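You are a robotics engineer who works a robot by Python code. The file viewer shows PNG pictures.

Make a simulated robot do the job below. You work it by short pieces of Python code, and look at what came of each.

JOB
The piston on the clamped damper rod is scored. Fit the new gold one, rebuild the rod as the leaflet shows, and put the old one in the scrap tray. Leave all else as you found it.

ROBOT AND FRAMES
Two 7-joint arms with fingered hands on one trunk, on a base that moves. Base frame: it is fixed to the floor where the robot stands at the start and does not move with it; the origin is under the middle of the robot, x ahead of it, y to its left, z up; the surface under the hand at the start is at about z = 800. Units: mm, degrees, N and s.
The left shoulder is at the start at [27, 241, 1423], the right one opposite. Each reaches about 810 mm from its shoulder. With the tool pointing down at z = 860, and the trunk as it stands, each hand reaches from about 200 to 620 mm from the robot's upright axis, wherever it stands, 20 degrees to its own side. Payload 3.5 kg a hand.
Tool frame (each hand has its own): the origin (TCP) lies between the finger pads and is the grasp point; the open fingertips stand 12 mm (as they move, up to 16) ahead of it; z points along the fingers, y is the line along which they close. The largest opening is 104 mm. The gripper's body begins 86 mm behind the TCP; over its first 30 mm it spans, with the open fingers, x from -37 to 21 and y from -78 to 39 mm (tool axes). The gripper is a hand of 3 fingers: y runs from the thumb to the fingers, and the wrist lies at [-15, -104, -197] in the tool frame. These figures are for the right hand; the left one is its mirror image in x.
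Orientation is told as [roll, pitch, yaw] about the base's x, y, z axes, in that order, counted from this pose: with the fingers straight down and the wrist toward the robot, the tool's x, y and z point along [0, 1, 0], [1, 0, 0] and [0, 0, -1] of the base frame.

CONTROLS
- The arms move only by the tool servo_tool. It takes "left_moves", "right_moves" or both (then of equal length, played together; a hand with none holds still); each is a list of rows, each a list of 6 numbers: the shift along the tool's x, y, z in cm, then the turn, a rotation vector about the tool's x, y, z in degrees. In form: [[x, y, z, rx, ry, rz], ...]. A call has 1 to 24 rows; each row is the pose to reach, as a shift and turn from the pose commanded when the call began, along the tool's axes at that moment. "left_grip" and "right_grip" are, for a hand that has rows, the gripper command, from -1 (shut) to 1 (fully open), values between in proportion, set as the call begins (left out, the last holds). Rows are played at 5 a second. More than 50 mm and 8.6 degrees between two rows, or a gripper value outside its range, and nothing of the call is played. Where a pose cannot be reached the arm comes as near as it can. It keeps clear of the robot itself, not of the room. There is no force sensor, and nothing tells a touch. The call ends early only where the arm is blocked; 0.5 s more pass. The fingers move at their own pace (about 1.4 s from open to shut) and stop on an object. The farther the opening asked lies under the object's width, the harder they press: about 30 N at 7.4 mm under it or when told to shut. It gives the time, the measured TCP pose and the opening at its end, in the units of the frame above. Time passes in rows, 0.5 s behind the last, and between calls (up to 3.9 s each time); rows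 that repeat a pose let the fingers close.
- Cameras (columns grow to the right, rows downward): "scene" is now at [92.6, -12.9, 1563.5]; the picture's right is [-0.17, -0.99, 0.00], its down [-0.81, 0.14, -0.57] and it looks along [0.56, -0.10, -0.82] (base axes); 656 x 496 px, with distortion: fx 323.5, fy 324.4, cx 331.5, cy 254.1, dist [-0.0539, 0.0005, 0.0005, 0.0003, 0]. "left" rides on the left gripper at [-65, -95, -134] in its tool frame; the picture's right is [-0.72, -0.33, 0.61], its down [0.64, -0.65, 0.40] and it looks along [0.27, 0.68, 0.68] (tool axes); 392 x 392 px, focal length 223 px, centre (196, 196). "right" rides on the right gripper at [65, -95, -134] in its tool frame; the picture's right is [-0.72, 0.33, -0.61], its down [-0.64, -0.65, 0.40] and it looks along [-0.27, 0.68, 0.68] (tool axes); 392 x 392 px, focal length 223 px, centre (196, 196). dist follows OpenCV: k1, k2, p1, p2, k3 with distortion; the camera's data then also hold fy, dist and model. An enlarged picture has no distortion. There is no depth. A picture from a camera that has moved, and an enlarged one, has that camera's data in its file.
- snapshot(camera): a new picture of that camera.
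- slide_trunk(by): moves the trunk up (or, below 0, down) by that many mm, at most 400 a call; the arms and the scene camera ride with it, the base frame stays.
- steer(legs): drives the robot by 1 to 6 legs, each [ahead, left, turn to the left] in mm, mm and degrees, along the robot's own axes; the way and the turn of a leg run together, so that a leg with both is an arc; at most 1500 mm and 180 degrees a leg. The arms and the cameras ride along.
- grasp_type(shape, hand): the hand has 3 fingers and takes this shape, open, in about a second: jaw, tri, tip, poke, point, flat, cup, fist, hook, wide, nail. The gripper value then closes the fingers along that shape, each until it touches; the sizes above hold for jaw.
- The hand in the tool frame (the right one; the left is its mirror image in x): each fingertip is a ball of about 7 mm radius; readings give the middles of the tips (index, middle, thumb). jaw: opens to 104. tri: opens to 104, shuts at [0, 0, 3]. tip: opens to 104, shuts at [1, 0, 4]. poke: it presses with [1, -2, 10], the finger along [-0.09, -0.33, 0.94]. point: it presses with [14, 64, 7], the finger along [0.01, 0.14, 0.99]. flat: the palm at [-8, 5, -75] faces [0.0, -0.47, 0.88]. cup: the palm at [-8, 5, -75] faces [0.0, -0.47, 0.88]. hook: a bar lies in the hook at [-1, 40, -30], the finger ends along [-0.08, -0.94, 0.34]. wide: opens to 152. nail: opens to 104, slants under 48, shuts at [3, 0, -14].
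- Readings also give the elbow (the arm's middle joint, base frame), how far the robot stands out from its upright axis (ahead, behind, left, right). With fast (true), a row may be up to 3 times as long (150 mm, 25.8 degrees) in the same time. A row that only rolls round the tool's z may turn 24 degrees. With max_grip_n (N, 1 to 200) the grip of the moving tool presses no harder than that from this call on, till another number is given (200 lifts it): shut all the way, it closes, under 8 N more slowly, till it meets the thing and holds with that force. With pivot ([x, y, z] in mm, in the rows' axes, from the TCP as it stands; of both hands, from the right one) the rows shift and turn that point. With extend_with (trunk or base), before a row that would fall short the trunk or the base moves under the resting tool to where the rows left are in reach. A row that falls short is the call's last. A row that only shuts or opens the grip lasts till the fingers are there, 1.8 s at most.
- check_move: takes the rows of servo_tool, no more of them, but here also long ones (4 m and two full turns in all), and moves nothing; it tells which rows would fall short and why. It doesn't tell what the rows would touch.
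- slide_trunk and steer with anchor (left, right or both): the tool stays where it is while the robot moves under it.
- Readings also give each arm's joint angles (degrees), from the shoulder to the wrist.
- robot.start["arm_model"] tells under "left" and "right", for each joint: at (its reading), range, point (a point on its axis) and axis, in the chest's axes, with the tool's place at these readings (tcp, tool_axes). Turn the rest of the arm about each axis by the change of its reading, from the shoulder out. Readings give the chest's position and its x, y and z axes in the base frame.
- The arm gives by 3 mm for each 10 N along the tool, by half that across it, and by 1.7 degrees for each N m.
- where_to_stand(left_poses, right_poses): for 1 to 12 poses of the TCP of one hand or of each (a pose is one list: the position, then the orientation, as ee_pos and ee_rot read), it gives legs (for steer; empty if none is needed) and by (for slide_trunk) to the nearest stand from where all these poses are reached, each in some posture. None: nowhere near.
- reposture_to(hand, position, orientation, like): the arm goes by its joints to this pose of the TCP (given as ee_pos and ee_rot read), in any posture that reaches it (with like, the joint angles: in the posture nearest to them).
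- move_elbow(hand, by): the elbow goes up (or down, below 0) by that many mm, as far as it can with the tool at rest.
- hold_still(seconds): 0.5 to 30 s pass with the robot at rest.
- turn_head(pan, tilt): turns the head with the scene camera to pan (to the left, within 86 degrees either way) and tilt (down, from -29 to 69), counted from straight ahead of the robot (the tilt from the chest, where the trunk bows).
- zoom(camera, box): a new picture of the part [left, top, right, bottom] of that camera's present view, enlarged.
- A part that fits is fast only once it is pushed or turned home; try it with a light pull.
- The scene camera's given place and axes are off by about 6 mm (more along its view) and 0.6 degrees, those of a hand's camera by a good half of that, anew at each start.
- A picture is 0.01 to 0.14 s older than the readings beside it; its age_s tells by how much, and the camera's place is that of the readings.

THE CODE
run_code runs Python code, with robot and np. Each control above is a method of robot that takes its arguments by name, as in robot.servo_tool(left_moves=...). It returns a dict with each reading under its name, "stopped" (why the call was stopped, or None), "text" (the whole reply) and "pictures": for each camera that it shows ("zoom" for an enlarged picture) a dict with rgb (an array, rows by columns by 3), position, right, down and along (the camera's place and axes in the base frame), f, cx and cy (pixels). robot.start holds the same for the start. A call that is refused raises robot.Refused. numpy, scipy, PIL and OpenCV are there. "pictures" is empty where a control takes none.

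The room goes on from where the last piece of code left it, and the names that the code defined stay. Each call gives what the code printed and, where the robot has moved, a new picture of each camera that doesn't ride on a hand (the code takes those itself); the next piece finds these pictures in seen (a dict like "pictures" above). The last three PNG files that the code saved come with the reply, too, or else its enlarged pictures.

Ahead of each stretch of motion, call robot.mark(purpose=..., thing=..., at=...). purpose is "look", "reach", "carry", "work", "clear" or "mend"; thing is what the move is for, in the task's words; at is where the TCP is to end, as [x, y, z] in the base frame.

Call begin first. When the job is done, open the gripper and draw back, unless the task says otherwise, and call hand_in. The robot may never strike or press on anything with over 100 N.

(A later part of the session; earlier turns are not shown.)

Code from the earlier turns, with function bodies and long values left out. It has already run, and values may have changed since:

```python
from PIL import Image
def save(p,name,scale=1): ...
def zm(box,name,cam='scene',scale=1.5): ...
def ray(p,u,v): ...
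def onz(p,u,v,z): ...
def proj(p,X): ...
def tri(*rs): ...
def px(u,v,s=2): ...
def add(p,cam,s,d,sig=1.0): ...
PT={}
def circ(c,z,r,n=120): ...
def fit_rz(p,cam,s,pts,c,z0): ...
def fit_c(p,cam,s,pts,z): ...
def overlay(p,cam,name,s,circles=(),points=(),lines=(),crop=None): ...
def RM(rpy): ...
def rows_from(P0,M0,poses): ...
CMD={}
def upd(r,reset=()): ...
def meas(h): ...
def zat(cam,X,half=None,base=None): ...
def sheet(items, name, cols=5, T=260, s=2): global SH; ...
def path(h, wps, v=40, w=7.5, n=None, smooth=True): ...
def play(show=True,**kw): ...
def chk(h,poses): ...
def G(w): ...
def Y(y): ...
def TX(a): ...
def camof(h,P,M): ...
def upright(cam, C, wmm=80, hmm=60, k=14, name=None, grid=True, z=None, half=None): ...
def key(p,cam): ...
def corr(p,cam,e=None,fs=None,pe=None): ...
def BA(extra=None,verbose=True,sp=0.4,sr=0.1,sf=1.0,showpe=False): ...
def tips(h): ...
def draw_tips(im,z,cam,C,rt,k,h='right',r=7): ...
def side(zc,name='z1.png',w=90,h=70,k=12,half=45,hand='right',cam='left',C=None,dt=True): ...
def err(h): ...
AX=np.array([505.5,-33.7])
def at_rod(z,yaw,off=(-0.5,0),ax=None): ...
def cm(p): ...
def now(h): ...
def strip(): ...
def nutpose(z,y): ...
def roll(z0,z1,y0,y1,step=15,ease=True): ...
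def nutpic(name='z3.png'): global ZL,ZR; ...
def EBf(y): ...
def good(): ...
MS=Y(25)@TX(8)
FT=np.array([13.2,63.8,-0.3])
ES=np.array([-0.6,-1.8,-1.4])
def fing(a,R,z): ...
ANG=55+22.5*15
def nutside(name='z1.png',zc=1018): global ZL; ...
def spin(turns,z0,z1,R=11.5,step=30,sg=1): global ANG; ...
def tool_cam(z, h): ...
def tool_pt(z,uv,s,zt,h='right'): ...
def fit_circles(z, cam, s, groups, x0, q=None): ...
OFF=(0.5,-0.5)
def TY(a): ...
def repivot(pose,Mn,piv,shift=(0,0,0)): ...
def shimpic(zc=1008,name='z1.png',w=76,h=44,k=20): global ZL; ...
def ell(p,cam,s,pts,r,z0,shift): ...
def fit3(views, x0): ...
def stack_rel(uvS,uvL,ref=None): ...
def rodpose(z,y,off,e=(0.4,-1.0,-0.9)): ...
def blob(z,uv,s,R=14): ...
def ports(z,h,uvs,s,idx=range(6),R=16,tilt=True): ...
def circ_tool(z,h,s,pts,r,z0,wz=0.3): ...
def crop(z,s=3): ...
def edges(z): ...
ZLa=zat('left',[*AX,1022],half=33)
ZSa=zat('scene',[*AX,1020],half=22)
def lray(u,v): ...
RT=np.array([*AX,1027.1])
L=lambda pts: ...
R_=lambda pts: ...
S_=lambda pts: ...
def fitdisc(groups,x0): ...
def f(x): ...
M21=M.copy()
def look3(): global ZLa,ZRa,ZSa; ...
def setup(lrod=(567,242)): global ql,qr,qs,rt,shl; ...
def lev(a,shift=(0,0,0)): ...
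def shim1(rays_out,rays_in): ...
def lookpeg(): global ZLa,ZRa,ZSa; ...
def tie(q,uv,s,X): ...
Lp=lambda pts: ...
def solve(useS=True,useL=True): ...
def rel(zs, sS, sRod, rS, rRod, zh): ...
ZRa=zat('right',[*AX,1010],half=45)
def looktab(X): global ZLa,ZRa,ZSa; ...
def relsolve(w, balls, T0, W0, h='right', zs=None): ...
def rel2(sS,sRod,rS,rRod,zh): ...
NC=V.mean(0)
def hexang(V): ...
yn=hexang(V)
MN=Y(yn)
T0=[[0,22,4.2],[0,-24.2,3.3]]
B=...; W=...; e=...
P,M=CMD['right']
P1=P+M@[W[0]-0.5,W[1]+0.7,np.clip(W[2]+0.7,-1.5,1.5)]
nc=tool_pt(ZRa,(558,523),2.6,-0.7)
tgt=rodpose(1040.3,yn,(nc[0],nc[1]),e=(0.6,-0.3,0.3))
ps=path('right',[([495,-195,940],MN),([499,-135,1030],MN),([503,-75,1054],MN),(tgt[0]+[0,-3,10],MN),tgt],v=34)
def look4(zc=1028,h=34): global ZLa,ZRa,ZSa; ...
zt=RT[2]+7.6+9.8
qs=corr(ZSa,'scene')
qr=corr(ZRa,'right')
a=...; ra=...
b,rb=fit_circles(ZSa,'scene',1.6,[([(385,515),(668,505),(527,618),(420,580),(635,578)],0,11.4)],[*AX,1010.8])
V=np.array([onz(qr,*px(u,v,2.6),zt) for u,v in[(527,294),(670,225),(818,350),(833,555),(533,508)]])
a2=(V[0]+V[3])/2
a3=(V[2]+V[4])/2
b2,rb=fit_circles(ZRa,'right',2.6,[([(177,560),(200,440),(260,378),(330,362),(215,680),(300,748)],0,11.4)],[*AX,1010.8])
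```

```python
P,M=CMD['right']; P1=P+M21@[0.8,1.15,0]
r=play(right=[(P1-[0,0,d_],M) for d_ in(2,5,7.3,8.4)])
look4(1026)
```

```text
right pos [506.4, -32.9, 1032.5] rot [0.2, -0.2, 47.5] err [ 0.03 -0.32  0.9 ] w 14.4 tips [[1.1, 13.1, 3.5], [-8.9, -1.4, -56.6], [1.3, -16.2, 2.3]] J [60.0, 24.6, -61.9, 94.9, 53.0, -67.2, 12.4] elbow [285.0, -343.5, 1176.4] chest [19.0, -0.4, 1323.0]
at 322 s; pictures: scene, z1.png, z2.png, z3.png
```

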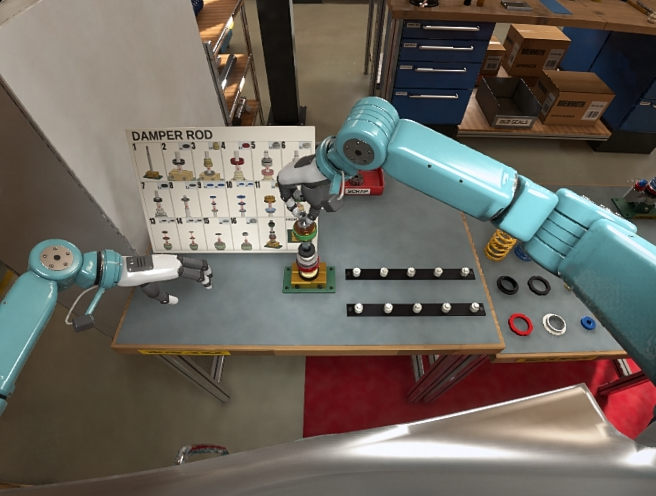

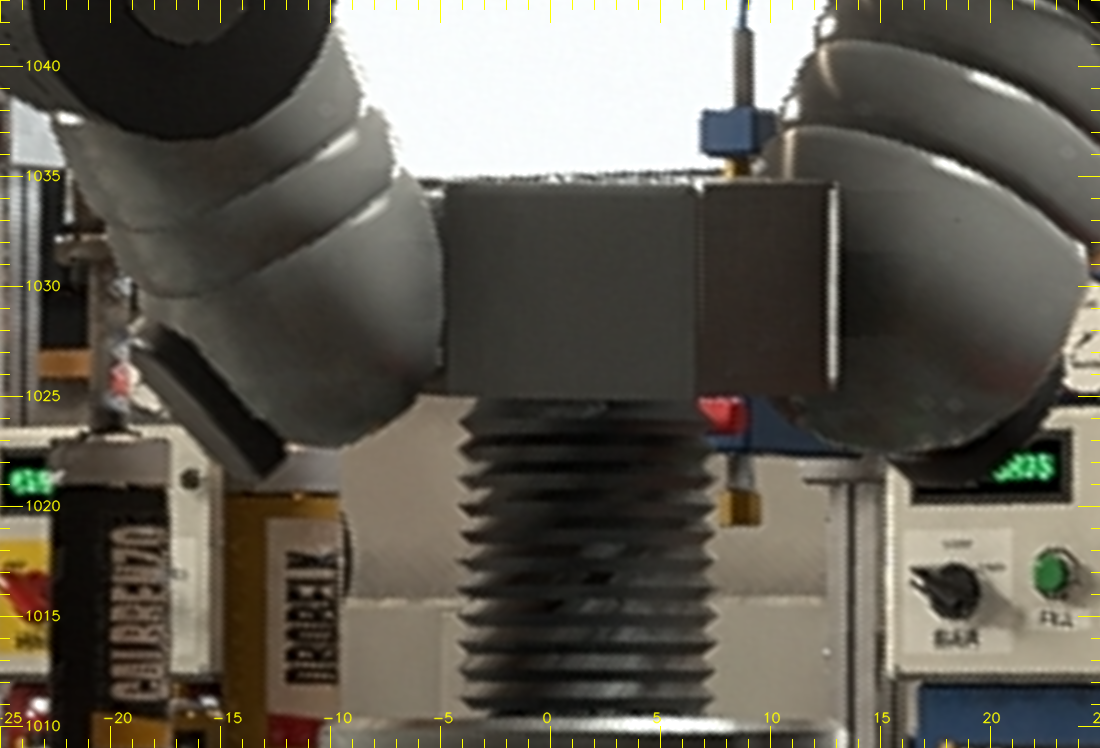

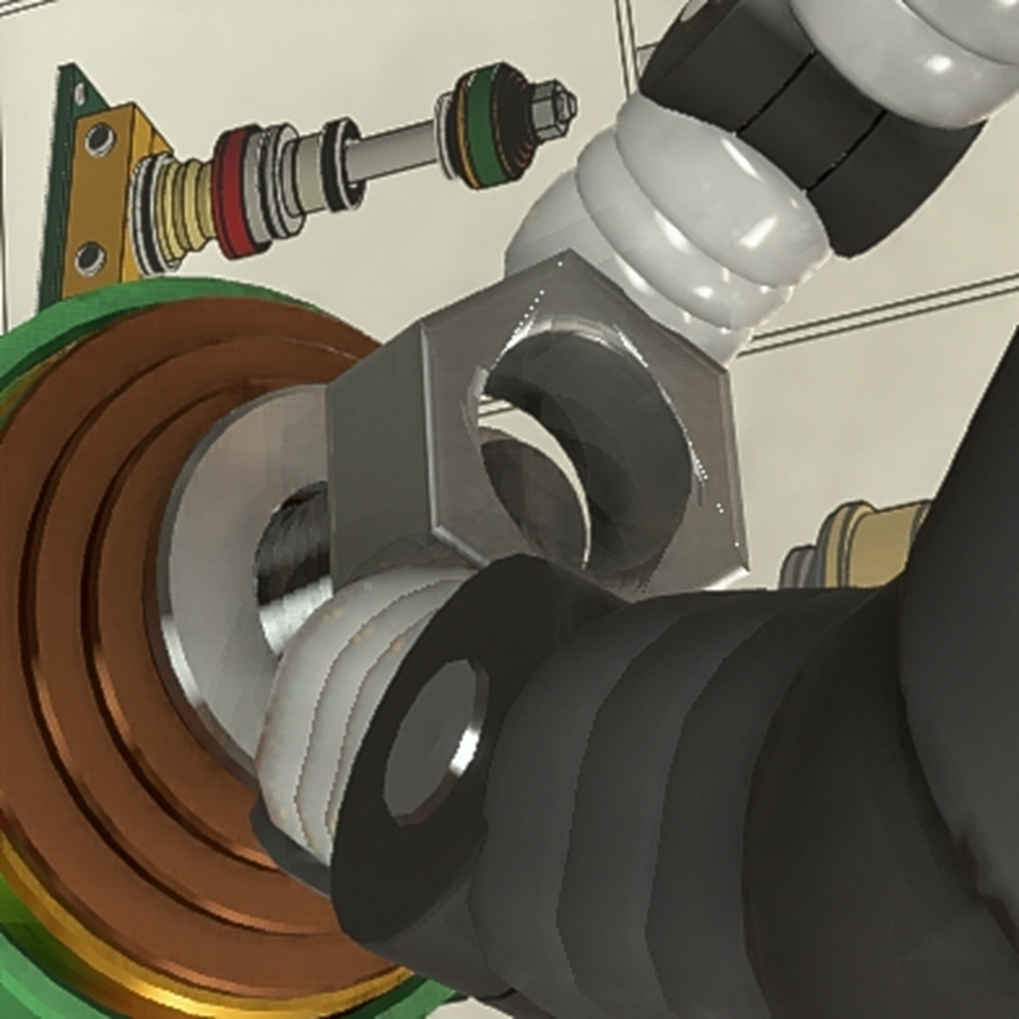

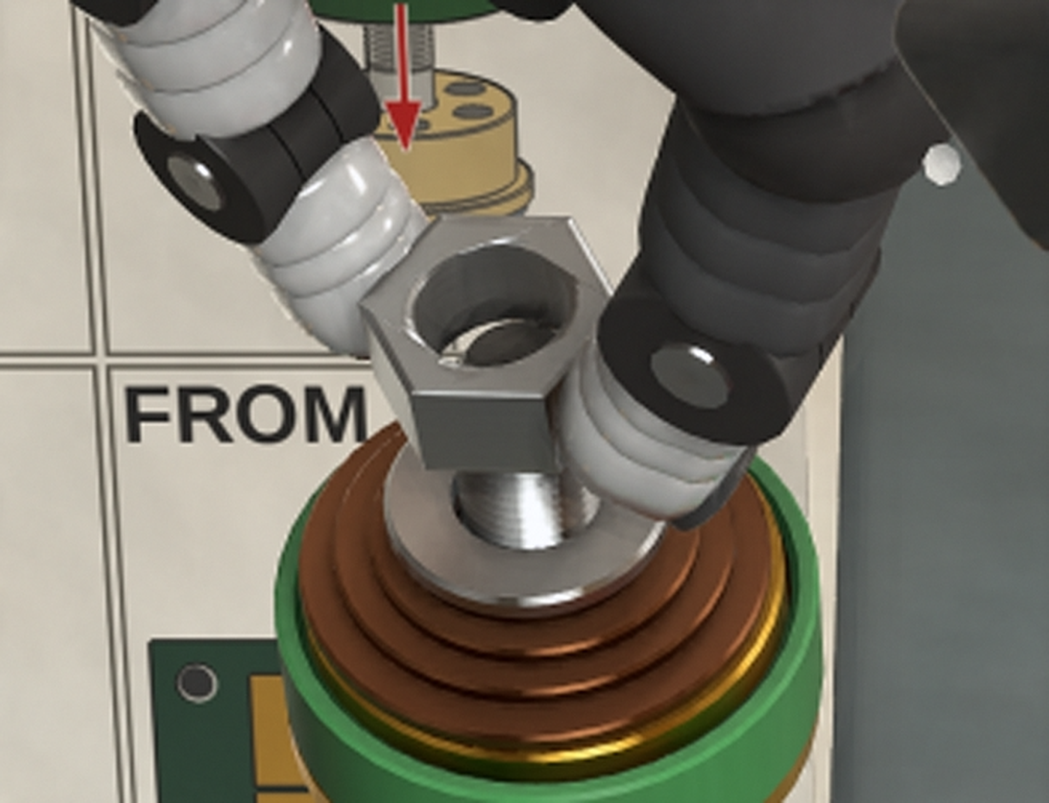

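```python
P,M=CMD['right']; P1=P+M21@[-1.3,0.1,0]
r=play(right=[(P1,M),(P1-[0,0,0.5],M)])
look4(1026)
```

```text
right pos [506.8, -34.7, 1032.2] rot [0.2, -0.2, 47.5] err [-0.13 -0.94  1.1 ] w 12.8 tips [[1.1, 13.1, 3.5], [-8.9, -1.4, -56.6], [1.5, -15.9, 2.9]] J [59.9, 24.8, -61.9, 94.8, 53.2, -67.0, 12.1] elbow [285.1, -345.3, 1177.1] chest [19.1, -0.4, 1323.0]
at 323 s; pictures: scene, z1.png, z2.png, z3.png
```

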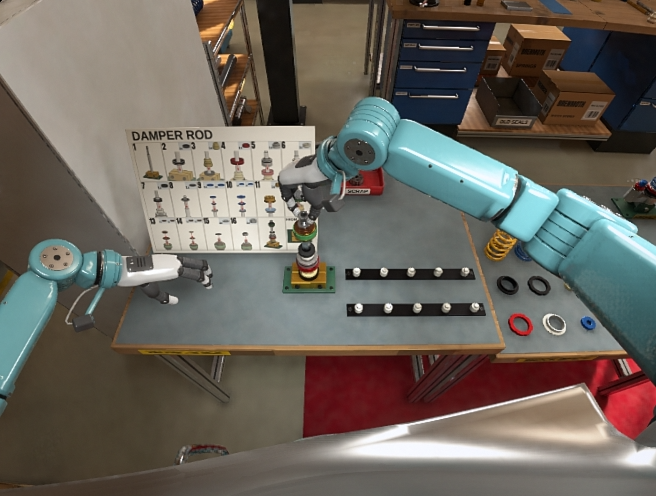

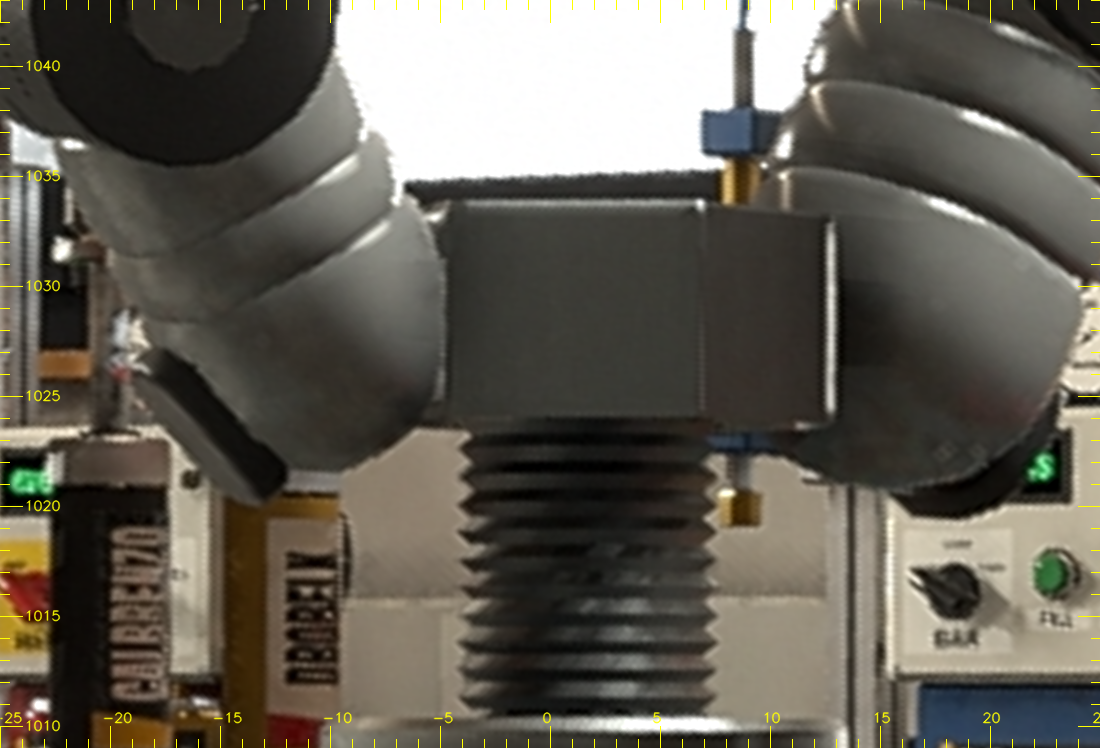

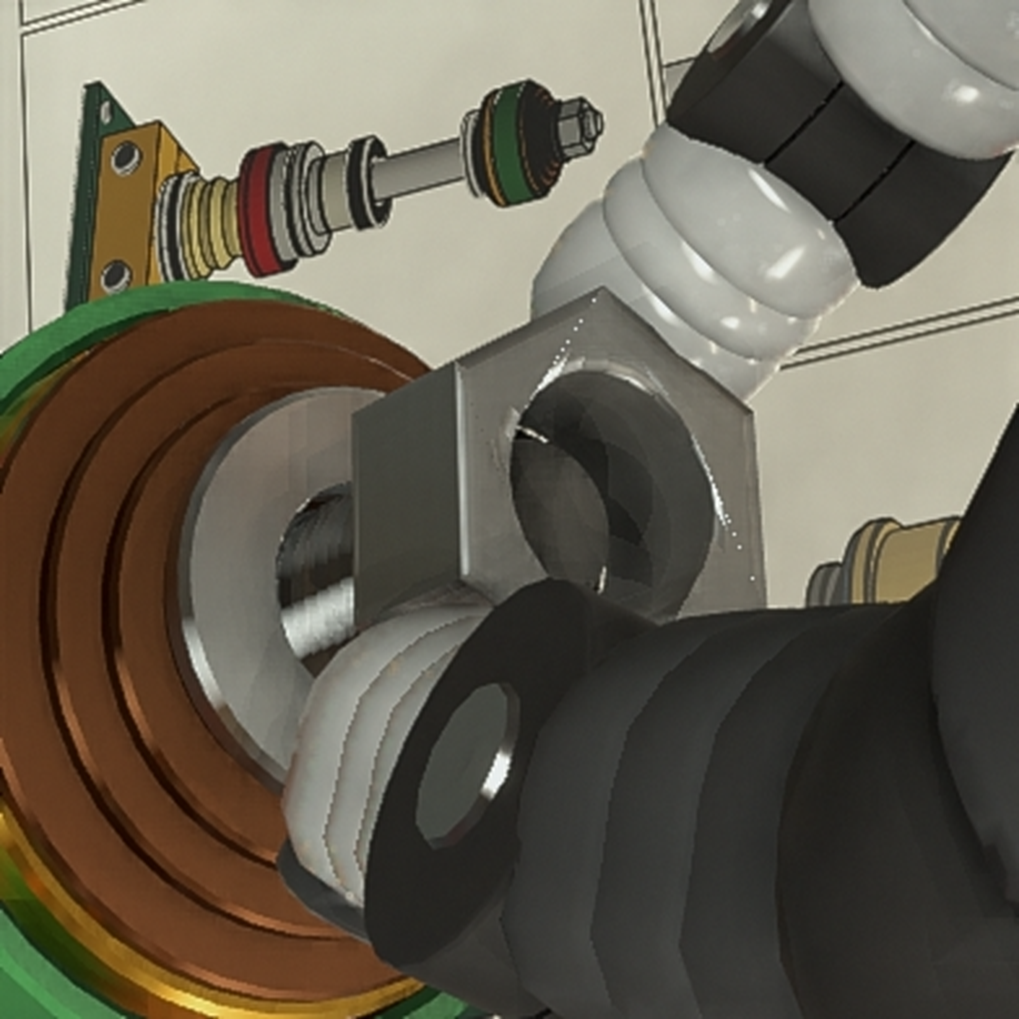

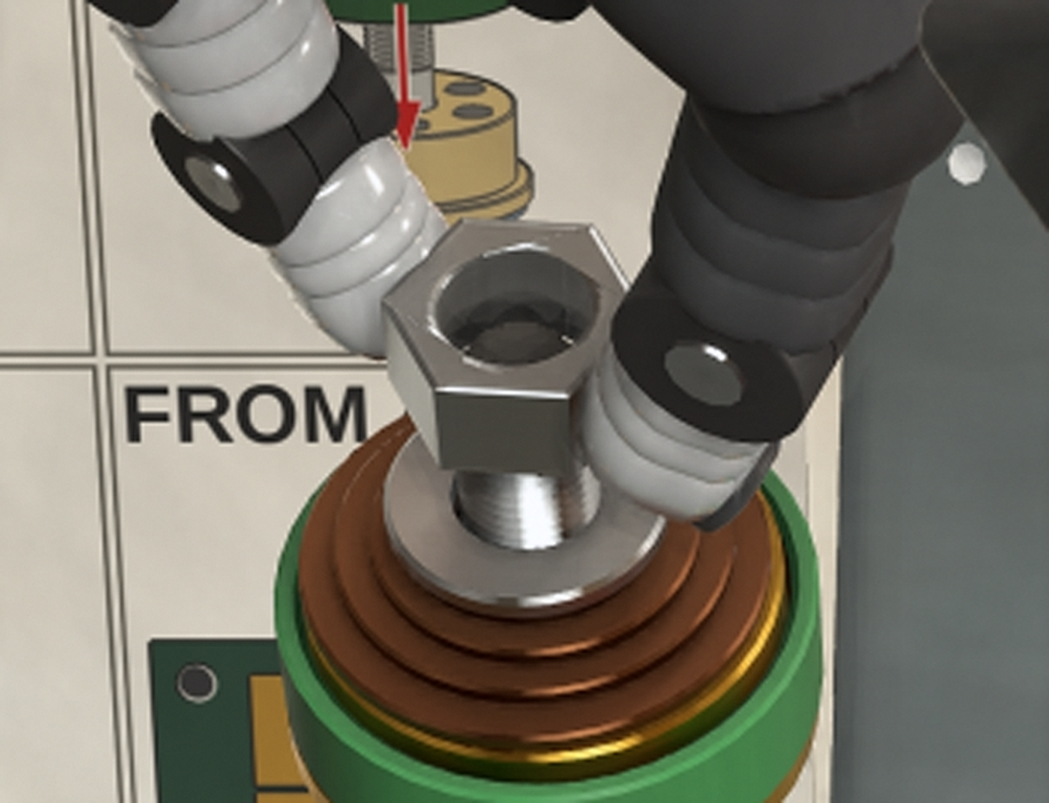

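```python
P,M=CMD['right']
r=play(right=[(P-[0,0,d_],M) for d_ in(1,2.5,4.5,6.5,8.5,9.8)])
look4(1020)
```

```text
right pos [507.2, -34.0, 1021.7] rot [0.3, -0.2, 47.5] err [ 0.27 -0.24  0.4 ] w 12.7 tips [[1.1, 13.1, 3.5], [-8.9, -1.4, -56.6], [1.5, -15.9, 2.9]] J [59.0, 24.6, -62.2, 94.0, 52.5, -65.8, 11.6] elbow [283.7, -344.1, 1173.9] chest [19.1, -0.3, 1323.0]
at 324 s; pictures: scene, z1.png, z2.png, z3.png
```

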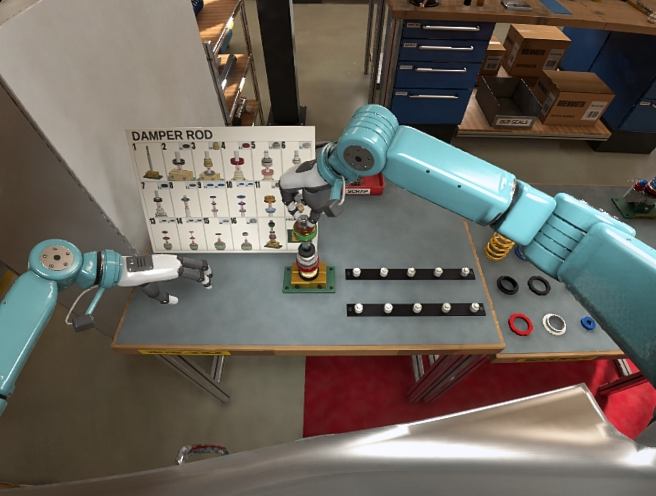

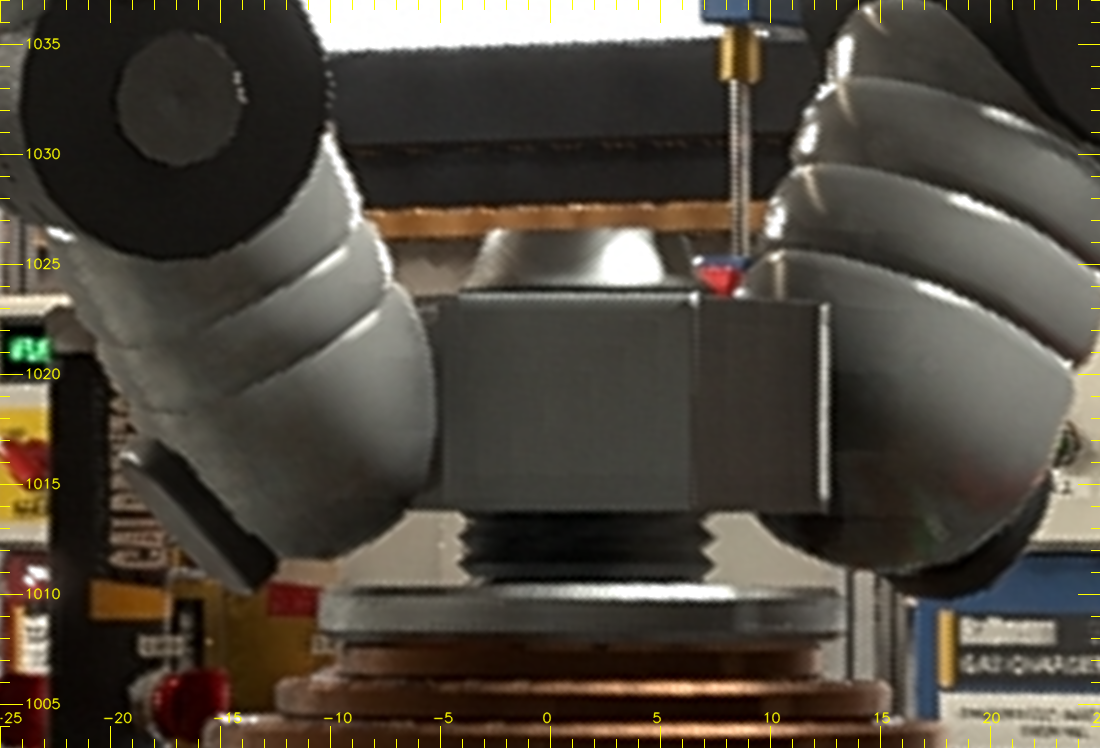

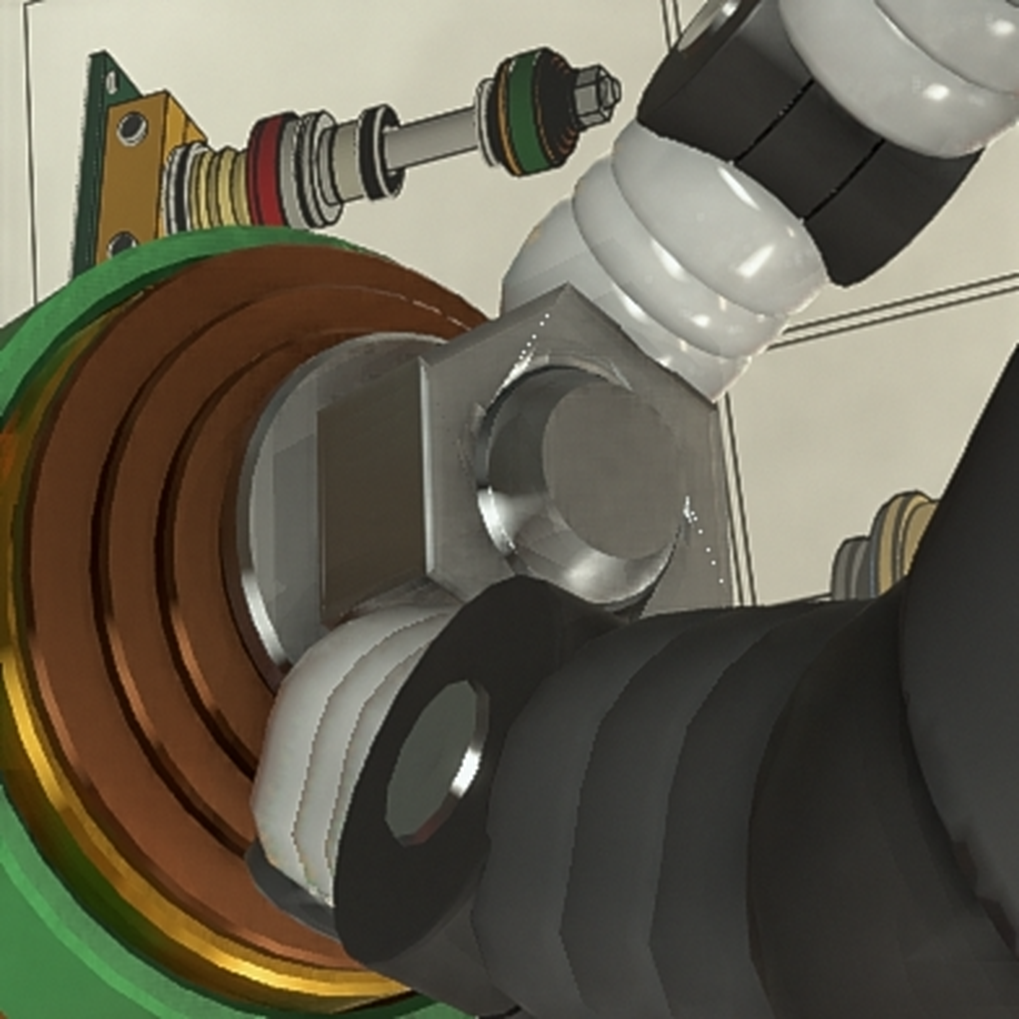

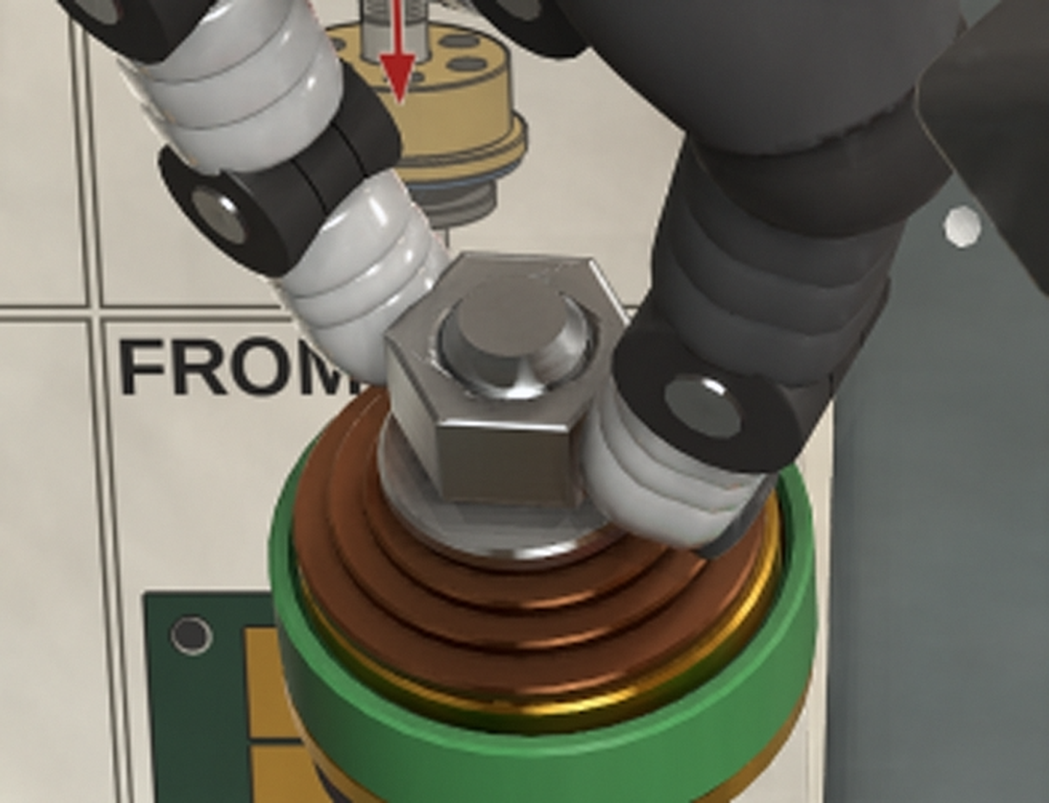

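```python
P,M=CMD['right']; print(P,nutpose(P[2],yn)[0],OFF)
print(MS,FT,ES,ANG)
for y in(112,80,48,0,-40,-77): print(y,EBf(y))
chk('right',roll(P[2],P[2]-0.8,yn,-72,step=15))
```

```text
[ 506.93  -33.76 1021.3 ] [ 505.64  -33.35 1021.88] (0.5, -0.5)
[[-0.42  0.9  -0.13]
 [ 0.91  0.42 -0.06]
 [ 0.   -0.14 -0.99]] [13.2 63.8 -0.3] [-0.6 -1.8 -1.4] 2552.5
112 [ 0.4 -0.3 -0.6]
80 [ 0.52 -0.3  -0.6 ]
48 [ 0.56 -0.32 -0.58]
0 [ 0.42 -0.39 -0.51]
-40 [-0.2 -1.8 -0.5]
-77 [-0.2 -1.8 -0.5]
every row is in reach
right fingertips at the last pose, as now bent (base frame): [[511.0, -45.0, 1018.0], [497.0, -34.0, 1079.0], [502.0, -17.0, 1019.0]]
at 324 s; pictures: scene
```

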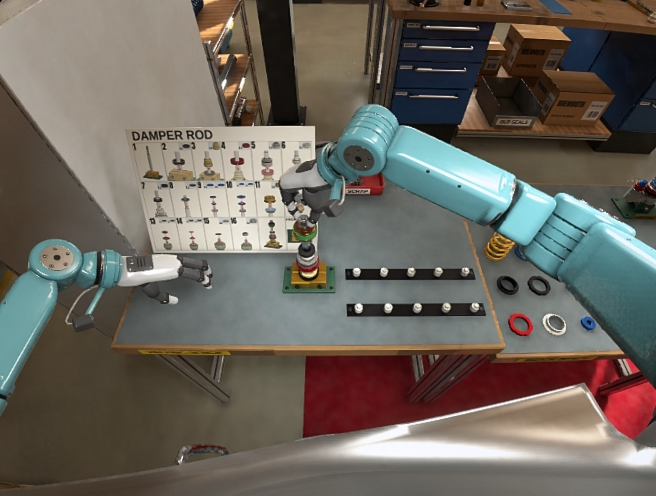

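```python
OFF=(1.3,-0.9)
robot.mark(purpose='work',thing='nut',at=[505,-34,1020])
r=play(right=roll(1020.4,1019.9,yn,-72,step=15))
def nutview(name='z1.png'):
    global ZLa,ZRa,ZSa
    ZLa=zat('left',[*AX,1016],half=33); im=upright('left',[*PT['rod'][:2],1016],44,30,22,z=ZLa)[0]; Image.fromarray(im).save(name)
    ZRa=zat('right',[*AX,1020],half=36); save(ZRa,'z2.png',2.0)
    ZSa=zat('scene',[*AX,1016],half=22); save(ZSa,'z3.png',1.3)
nutview()
```

```text
right pos [504.7, -34.1, 1021.2] rot [0.5, 0.0, -72.2] err [-0.04 -0.94  0.8 ] w 13.7 tips [[1.6, 14.3, 4.7], [-8.9, -1.4, -56.6], [1.5, -15.9, 2.9]] J [74.9, -5.3, -83.1, 62.3, 43.6, -115.8, 133.2] elbow [323.9, -185.6, 1234.2] chest [19.0, -0.6, 1324.0]
at 327 s; pictures: scene, z1.png, z2.png, z3.png
```

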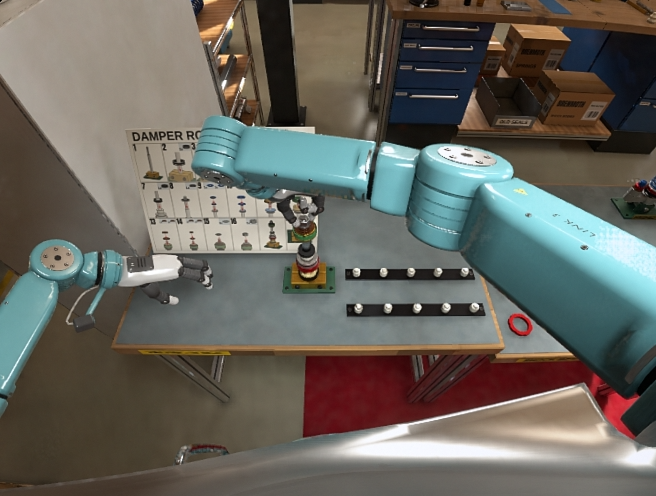

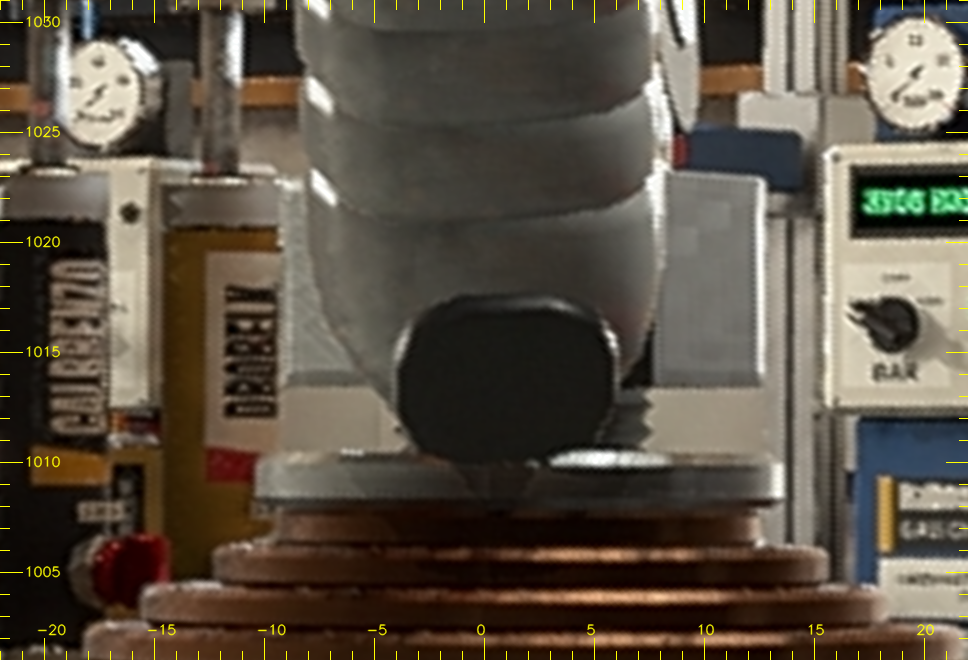

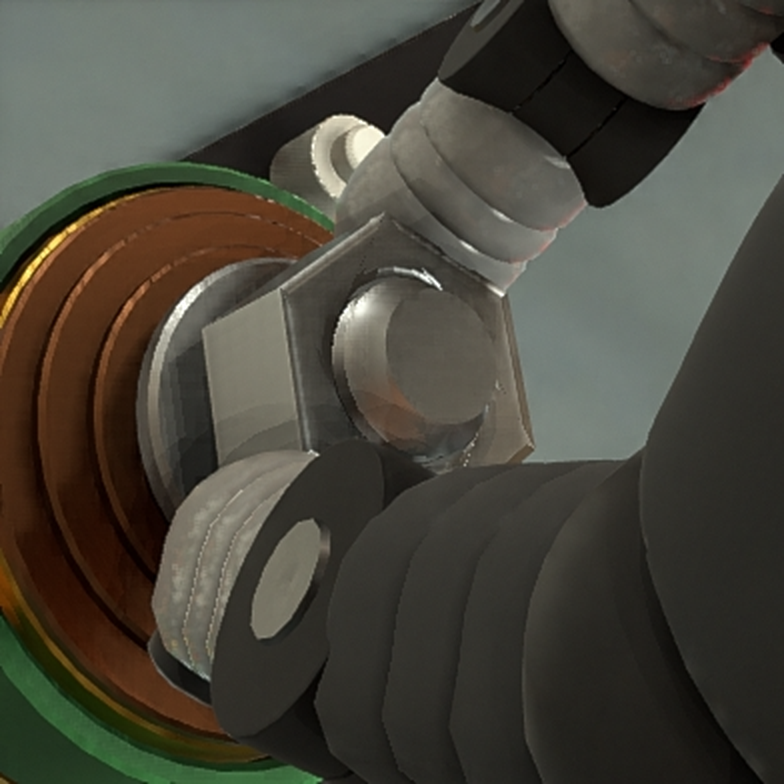

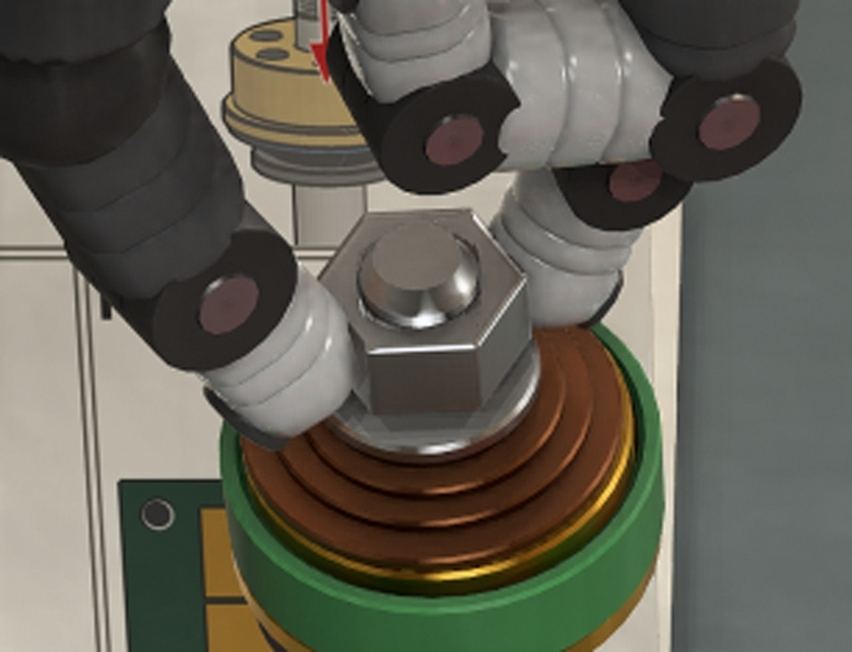

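```python
P,M=CMD['right']
r=play(right=[(P,M)]*2,right_grip=G(40),show=False)
ANG=20.
st=fing(ANG,24,1052)
robot.mark(purpose='reach',thing='nut',at=fing(ANG,11.5,1019)[0].round(0).tolist())
ps=path('right',[(P+[0,0,24],Y(-62)),(st[0]+[20,12,2],Y(-10)@TX(4)),st],v=40,w=8); print(len(ps)); print(np.array([p for p,_ in ps]).round(0)); chk('right',ps)
r=play(right=ps,show=False)
r=robot.grasp_type(shape='point',hand='right'); upd(r)
r=play(right=[fing(ANG,24,1040),fing(ANG,23,1026),fing(ANG,20,1019.5)])
print(tips('right')[0]-[*AX,0])
nutview()
```

```text
16
[[ 505.  -33. 1024.]
 [ 505.  -33. 1033.]
 [ 505.  -33. 1044.]
 [ 505.  -34. 1050.]
 [ 504.  -36. 1054.]
 [ 503.  -38. 1058.]
 [ 502.  -42. 1061.]
 [ 500.  -45. 1063.]
 [ 498.  -48. 1064.]
 [ 496.  -51. 1064.]
 [ 493.  -54. 1064.]
 [ 489.  -56. 1064.]
 [ 484.  -59. 1063.]
 [ 480.  -61. 1063.]
 [ 478.  -62. 1062.]
 [ 477.  -62. 1062.]]
every row is in reach
right fingertips at the last pose, as now bent (base frame): [[501.0, -51.0, 1055.0], [484.0, -69.0, 1110.0], [452.0, -74.0, 1064.0]]
right pos [472.7, -62.4, 1031.0] rot [0.1, 7.8, 24.4] err [-0.47  1.34  1.52] w 0.1 tips [[12.8, 63.0, 0.1], [-10.6, -6.7, -56.9], [18.0, 31.0, -27.3]] J [86.5, 30.1, -97.5, 104.1, 57.0, -63.6, 58.3] elbow [314.2, -368.4, 1289.0] chest [19.6, -0.3, 1323.8]
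[  18.74    8.74 1022.37]
at 335 s; pictures: scene, z1.png, z2.png, z3.png
```

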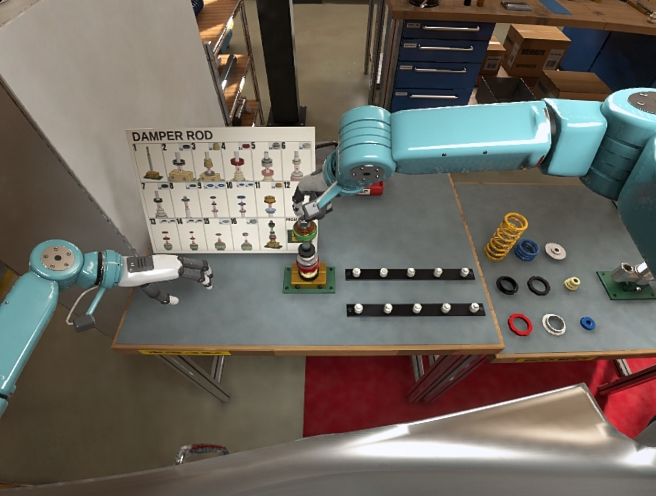

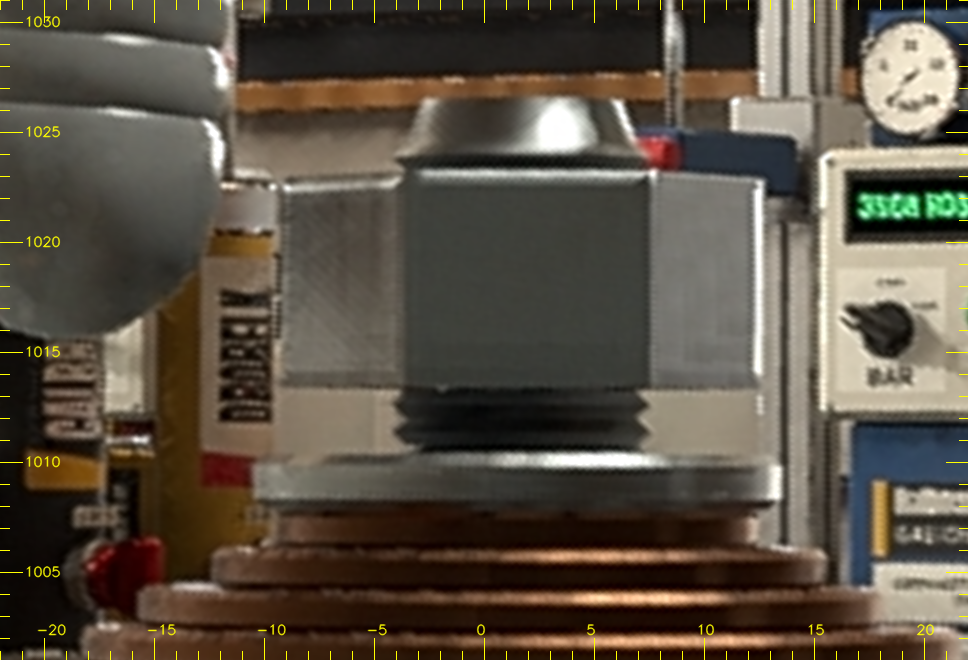

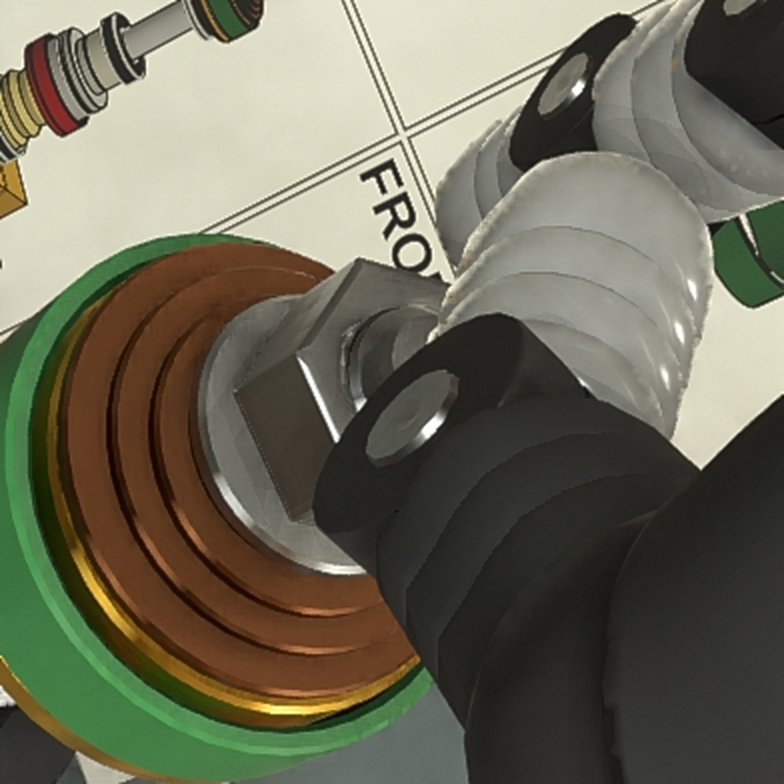

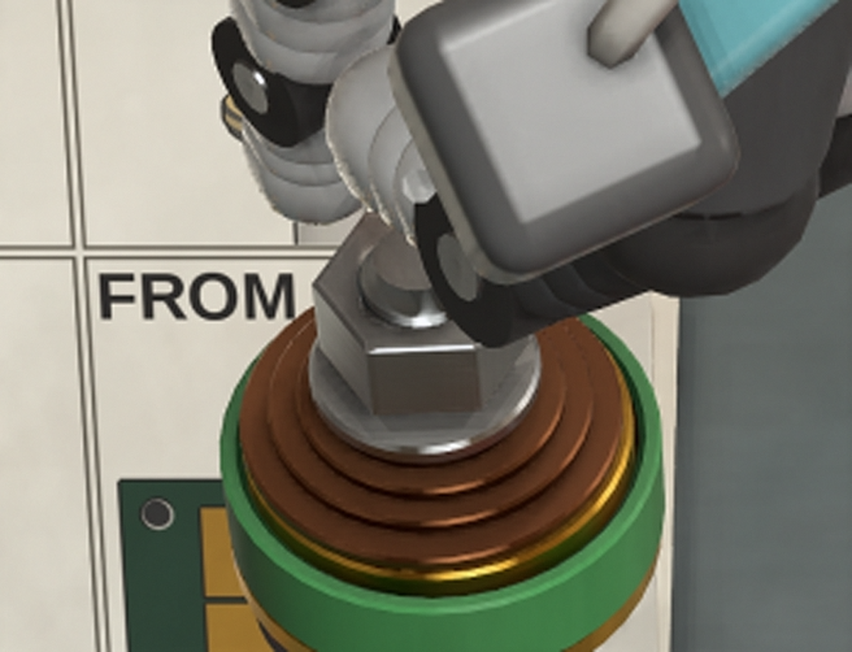

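```python
ES=np.array([-0.5,-0.4,1.2])
robot.mark(purpose='work',thing='nut',at=fing(ANG,11.5,1018)[0].round(0).tolist())
ps=[fing(ANG,19,1019),fing(ANG-12,15,1018.7)]; ANG-=12
ps+=[fing(ANG-25*i,11.5,1018.7) for i in(1,)]; ANG-=25
n=21; ps+=[fing(ANG-30*i,11.5,1018.7-1.0*i/n) for i in range(1,n+1)]; ANG-=30*n
r=play(right=ps); print(ANG,tips('right')[0]-[*AX,0])
nutview()
```

```text
right pos [456.3, -60.5, 1026.9] rot [0.2, 7.7, 25.3] err [-1.34  0.48  1.82] w 0.1 tips [[16.3, 64.1, -0.9], [-10.6, -6.7, -56.9], [18.0, 31.0, -27.3]] J [85.2, 30.7, -97.3, 107.7, 54.7, -64.9, 60.5] elbow [310.2, -370.2, 1285.1] chest [19.3, 0.1, 1324.1]
-647.0 [   1.38   15.14 1019.26]
at 340 s; pictures: scene, z1.png, z2.png, z3.png
```

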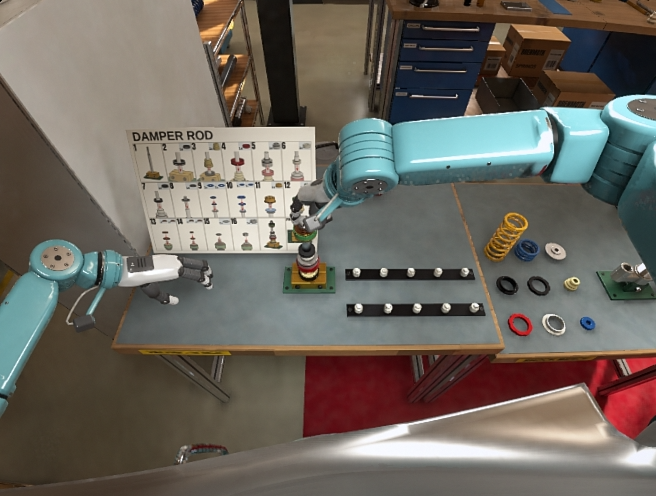

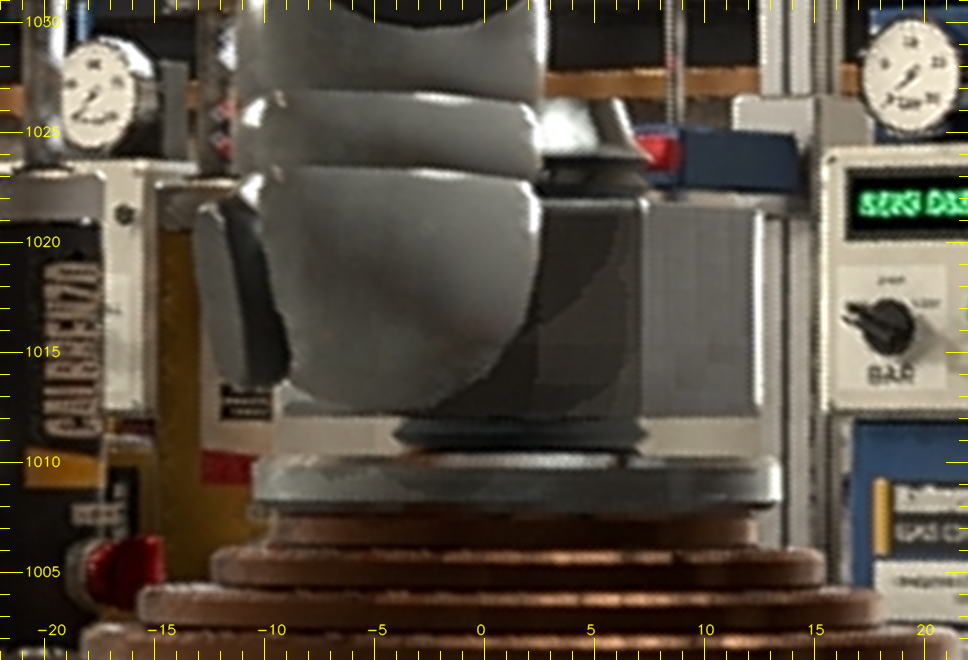

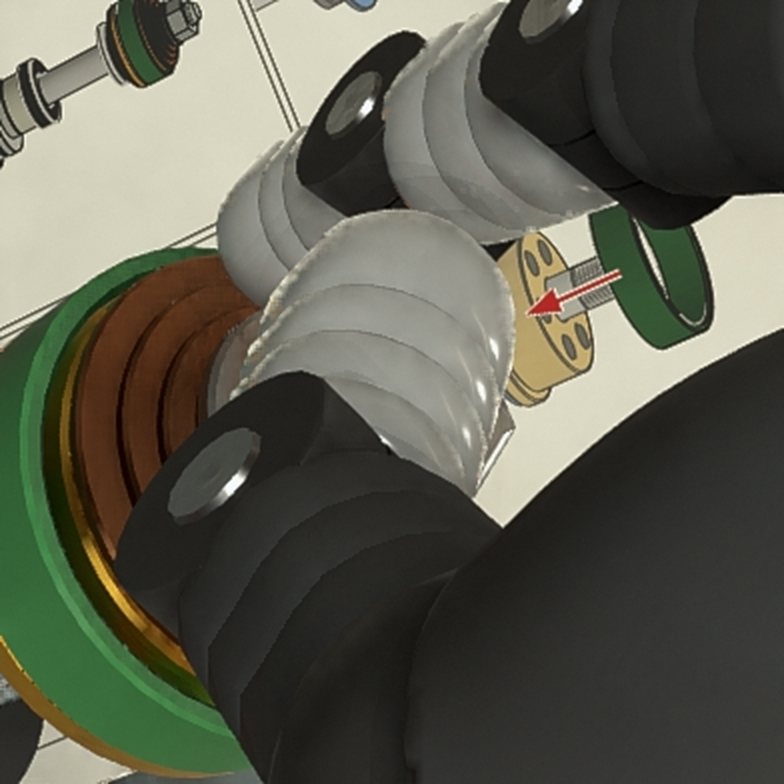

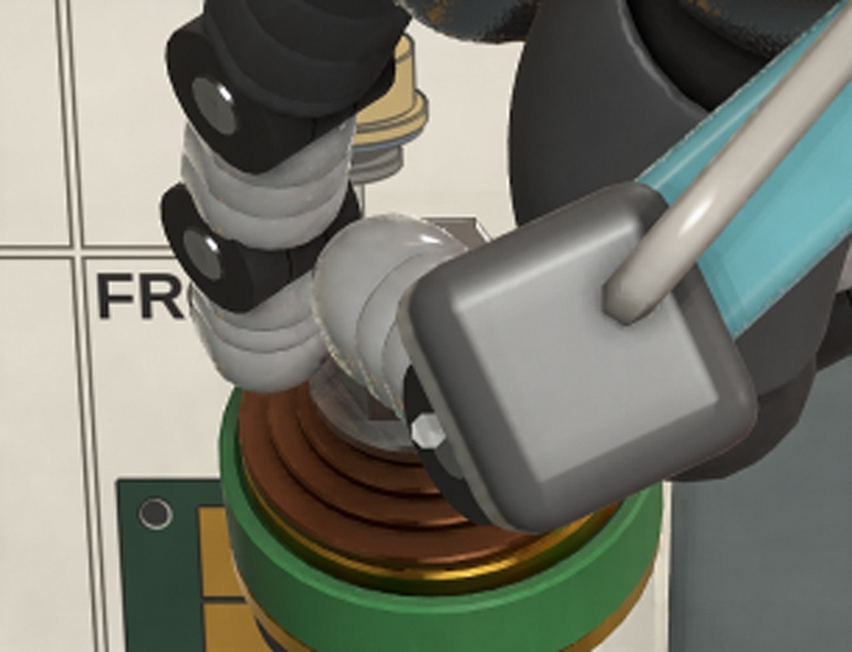

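```python
import inspect
print(ANG, ES, OFF, now('right'), CMD['right'][0])
nutview()
```

```text
-647.0 [-0.5 -0.4  1.2] (1.3, -0.9) (array([ 456.17,  -61.24, 1026.77]), array([[-0.43,  0.9 , -0.12],
       [ 0.91,  0.42, -0.05],
       [ 0.  , -0.13, -0.99]])) [ 457.64  -60.98 1025.08]
at 340 s; pictures: z1.png, z2.png, z3.png
```

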